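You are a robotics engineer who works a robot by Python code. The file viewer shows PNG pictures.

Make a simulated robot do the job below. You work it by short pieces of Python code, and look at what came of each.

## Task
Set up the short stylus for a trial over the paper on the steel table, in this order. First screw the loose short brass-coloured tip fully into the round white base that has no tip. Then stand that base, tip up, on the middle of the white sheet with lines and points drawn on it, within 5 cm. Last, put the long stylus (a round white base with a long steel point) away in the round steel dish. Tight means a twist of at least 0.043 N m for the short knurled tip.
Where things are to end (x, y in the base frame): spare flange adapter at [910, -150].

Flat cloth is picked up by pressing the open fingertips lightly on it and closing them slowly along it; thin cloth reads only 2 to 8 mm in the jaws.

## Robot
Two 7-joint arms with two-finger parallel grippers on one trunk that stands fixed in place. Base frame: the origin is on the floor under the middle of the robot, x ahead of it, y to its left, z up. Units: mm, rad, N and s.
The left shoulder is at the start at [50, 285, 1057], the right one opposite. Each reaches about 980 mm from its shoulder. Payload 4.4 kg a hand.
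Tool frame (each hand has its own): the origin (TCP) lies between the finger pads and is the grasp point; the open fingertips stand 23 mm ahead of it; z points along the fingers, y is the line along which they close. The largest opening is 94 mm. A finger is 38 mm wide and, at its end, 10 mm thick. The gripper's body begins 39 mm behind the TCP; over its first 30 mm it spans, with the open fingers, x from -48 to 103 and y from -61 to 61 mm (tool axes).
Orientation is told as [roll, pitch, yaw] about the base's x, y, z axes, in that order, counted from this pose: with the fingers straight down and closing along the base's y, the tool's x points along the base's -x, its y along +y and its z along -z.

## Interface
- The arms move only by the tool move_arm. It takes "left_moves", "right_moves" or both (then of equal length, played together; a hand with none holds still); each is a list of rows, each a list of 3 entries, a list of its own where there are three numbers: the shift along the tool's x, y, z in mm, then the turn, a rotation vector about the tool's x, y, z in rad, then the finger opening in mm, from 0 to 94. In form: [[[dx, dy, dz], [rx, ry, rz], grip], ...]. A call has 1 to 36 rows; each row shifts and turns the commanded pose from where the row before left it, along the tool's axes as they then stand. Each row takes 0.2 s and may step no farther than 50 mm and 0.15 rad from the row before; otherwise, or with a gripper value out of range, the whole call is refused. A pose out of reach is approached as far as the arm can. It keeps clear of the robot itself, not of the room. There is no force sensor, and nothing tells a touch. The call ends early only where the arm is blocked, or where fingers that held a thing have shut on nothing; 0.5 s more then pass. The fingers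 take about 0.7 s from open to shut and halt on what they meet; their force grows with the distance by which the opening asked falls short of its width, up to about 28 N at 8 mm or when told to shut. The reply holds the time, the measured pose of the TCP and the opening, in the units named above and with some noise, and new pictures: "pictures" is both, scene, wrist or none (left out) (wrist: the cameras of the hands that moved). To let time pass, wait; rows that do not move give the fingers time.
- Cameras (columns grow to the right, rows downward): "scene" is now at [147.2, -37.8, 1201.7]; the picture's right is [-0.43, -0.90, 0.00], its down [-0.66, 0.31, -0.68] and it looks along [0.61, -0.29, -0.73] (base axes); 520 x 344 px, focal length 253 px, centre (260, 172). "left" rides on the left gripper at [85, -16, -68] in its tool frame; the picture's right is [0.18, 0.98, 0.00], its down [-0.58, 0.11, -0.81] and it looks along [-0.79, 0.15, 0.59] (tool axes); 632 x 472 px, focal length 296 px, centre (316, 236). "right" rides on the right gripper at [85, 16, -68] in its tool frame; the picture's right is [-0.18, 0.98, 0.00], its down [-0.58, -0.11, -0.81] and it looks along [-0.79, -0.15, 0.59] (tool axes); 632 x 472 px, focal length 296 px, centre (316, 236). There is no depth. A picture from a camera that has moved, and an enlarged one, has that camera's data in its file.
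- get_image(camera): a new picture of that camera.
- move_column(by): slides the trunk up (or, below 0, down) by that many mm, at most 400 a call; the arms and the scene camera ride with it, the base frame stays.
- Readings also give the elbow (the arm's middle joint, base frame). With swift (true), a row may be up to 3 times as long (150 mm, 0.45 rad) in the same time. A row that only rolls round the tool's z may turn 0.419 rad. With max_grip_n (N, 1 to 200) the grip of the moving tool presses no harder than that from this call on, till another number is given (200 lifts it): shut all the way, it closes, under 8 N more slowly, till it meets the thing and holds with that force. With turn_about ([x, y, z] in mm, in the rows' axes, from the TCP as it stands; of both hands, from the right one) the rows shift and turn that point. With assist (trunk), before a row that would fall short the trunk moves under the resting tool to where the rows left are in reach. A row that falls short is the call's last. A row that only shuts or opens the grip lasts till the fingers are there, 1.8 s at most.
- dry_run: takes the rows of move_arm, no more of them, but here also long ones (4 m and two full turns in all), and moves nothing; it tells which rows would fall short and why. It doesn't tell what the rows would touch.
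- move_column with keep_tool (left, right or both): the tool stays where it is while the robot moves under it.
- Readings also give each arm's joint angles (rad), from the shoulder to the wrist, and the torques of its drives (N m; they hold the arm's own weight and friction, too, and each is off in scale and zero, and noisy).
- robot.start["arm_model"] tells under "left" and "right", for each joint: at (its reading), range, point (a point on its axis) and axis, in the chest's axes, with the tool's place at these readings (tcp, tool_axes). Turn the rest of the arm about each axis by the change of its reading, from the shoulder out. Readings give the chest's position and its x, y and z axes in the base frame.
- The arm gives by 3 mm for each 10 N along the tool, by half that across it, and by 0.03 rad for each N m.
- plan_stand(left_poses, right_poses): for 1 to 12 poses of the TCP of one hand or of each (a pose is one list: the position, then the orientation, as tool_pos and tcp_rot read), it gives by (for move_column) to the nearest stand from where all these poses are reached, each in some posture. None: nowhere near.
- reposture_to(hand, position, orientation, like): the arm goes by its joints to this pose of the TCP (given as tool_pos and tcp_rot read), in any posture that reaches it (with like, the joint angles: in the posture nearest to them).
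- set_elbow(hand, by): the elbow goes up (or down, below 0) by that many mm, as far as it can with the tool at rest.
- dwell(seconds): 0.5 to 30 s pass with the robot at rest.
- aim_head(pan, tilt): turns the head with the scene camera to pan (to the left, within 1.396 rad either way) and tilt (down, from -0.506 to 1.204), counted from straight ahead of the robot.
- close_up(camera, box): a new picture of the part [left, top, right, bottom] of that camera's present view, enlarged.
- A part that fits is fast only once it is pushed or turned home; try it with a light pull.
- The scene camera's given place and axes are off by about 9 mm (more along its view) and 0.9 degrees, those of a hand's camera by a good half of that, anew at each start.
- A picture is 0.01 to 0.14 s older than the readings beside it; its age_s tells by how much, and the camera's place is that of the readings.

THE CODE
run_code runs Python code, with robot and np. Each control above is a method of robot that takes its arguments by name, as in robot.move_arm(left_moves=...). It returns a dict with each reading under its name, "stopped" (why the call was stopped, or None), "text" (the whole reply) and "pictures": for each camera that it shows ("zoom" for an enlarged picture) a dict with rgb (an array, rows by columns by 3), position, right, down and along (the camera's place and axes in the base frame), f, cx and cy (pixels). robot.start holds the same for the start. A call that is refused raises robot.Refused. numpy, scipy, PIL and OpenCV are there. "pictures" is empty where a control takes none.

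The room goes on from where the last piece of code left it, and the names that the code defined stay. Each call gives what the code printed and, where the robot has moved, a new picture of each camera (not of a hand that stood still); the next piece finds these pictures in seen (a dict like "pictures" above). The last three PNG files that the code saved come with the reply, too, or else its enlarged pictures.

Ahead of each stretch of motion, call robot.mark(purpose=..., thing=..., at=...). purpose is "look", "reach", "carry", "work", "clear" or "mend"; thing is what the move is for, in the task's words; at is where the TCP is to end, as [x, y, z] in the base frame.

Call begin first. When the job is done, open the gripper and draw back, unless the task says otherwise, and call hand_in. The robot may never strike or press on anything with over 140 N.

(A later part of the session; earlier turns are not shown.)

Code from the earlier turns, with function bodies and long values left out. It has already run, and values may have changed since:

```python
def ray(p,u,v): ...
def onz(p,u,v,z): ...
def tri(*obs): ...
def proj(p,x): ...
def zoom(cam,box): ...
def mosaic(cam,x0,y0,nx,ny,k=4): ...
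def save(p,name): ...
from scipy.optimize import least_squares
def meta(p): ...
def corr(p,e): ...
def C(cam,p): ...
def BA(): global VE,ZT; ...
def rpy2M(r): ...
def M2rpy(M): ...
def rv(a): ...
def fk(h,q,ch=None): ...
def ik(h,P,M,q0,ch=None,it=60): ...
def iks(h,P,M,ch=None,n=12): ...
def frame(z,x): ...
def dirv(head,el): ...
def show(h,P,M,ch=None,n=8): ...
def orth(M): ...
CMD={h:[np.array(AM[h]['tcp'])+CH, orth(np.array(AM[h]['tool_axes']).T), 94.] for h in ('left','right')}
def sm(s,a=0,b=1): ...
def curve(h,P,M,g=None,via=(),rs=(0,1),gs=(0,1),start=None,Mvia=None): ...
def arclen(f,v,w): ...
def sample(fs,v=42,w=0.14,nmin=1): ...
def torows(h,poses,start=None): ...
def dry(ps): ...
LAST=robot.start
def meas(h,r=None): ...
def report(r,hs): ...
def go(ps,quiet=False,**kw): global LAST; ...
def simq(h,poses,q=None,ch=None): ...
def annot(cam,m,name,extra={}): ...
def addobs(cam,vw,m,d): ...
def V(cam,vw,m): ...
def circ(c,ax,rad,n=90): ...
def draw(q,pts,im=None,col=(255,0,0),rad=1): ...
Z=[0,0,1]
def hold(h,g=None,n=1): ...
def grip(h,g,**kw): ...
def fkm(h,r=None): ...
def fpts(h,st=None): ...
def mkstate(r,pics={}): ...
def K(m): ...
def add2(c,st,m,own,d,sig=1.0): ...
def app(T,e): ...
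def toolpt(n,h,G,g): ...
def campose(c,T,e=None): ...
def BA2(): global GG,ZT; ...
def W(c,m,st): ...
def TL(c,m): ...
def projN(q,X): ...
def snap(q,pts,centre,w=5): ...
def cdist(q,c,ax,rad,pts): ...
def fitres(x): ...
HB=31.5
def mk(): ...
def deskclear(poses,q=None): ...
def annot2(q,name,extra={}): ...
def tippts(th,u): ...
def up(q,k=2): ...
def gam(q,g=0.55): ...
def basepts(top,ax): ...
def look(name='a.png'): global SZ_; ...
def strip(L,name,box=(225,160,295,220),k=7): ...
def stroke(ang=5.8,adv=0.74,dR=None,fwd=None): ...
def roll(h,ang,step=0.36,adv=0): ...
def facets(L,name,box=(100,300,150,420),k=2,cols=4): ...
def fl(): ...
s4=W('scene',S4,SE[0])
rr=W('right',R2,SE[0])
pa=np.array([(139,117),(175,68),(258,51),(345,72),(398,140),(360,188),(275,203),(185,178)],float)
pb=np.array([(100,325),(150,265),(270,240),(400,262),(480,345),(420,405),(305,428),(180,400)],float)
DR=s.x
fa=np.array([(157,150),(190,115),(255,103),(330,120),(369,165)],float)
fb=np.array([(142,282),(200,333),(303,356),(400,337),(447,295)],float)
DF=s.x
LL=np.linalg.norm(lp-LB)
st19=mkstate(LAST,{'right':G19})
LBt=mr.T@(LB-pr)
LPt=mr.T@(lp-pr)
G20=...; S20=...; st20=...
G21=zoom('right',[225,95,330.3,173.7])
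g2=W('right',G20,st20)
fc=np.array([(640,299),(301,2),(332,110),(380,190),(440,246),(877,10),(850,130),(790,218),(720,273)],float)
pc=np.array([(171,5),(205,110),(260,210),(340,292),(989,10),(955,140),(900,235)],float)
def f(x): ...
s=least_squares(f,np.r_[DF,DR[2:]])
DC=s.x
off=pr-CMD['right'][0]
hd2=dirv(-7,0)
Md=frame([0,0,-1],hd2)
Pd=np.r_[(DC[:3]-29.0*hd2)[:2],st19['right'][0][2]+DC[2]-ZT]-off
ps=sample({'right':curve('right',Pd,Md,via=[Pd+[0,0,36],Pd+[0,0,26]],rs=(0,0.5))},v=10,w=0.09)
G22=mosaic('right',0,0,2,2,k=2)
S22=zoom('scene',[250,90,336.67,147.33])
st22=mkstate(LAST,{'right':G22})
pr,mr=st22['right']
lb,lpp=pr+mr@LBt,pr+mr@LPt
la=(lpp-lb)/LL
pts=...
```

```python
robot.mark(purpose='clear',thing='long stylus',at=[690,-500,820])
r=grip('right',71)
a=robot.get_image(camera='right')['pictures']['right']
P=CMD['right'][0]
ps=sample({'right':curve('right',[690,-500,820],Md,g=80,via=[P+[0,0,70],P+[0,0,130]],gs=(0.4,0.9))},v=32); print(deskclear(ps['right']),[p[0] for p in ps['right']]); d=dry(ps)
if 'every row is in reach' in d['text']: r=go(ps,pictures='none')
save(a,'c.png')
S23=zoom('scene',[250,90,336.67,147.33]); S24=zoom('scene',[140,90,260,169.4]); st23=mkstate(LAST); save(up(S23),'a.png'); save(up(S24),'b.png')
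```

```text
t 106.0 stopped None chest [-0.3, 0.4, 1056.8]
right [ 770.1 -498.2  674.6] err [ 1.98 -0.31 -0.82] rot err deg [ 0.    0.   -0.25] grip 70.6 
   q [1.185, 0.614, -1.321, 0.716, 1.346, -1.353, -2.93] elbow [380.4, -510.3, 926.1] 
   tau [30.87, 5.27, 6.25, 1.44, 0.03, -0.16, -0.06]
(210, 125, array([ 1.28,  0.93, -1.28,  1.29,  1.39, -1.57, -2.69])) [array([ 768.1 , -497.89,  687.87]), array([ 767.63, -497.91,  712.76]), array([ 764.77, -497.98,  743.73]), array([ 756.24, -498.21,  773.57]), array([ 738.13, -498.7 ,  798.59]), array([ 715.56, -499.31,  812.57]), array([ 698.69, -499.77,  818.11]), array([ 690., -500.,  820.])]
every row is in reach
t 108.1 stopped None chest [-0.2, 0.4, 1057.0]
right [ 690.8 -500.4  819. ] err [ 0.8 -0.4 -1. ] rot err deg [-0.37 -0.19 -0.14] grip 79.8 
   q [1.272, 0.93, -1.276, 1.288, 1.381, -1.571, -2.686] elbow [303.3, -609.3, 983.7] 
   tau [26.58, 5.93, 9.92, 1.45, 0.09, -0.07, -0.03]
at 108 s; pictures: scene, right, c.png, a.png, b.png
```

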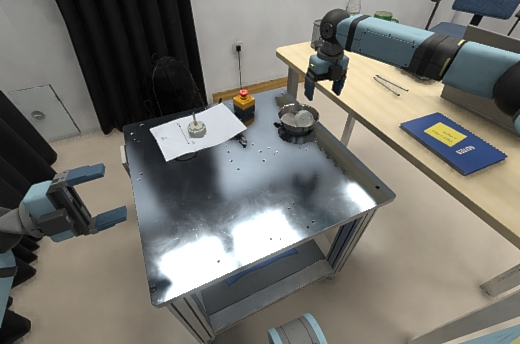

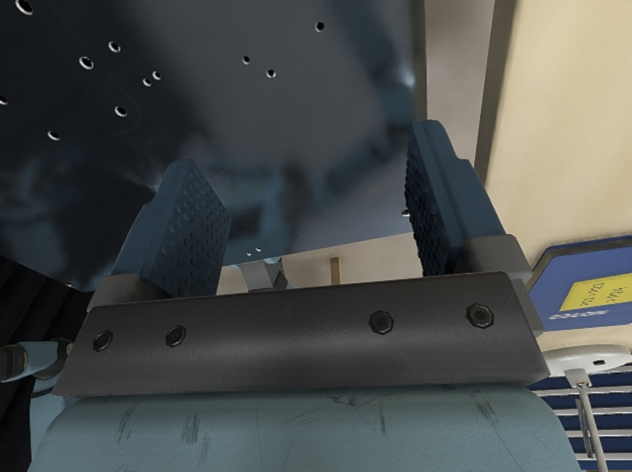

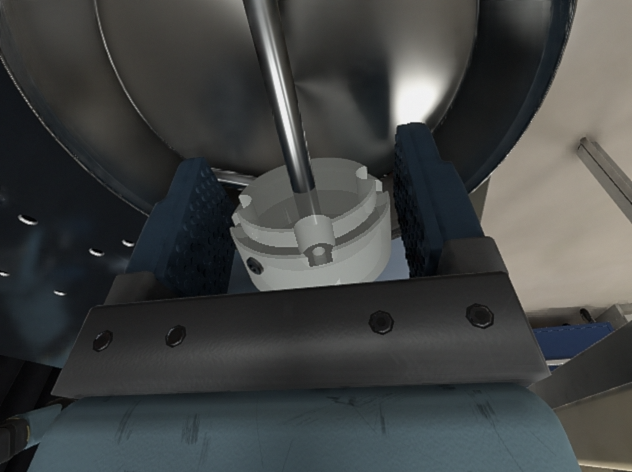

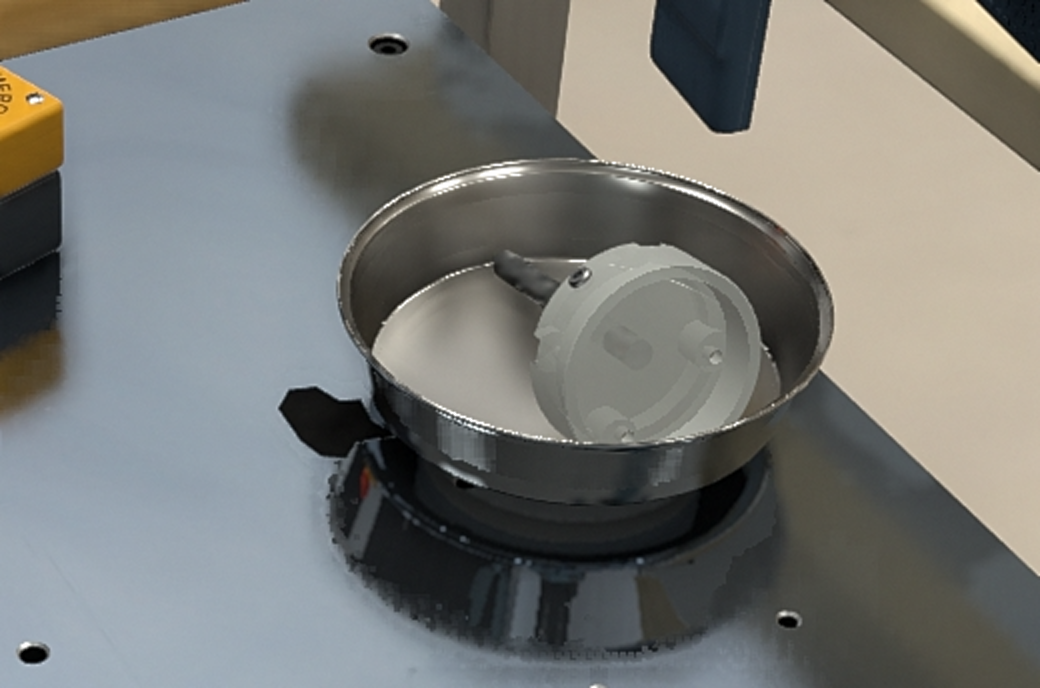

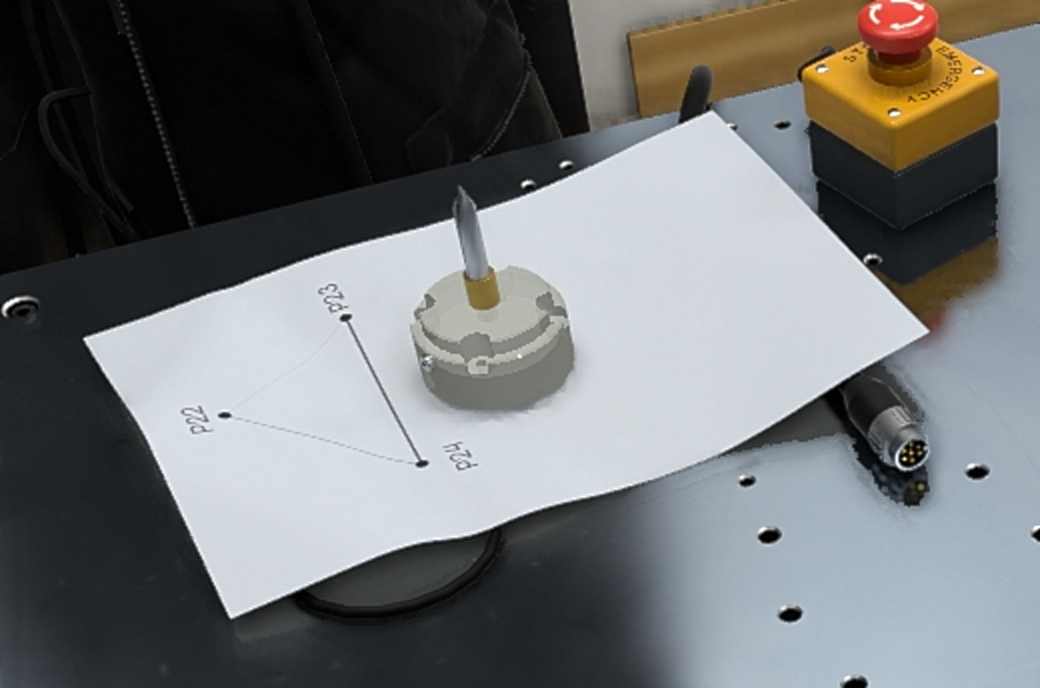

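```python
q=up(W('scene',S24,st23)); print('collar foot',onz(q,484,303,ZT+HB),'point',onz(q,460,186,ZT+HB+55.3))
S25=zoom('scene',[250,90,336.67,147.33]); print(np.abs(S25['rgb'].astype(float)-S23['rgb']).mean())
```

```text
collar foot [ 910.06 -148.01  651.03] point [ 910.32 -148.88  706.33]
0.8734272510435301
at 108 s; pictures: 264_zoom.png
```

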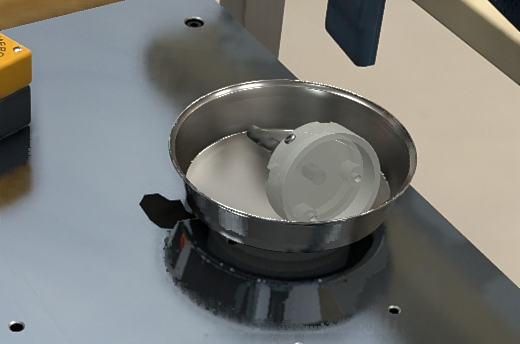

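Request:
hand_in()

```text
Handed in.
```

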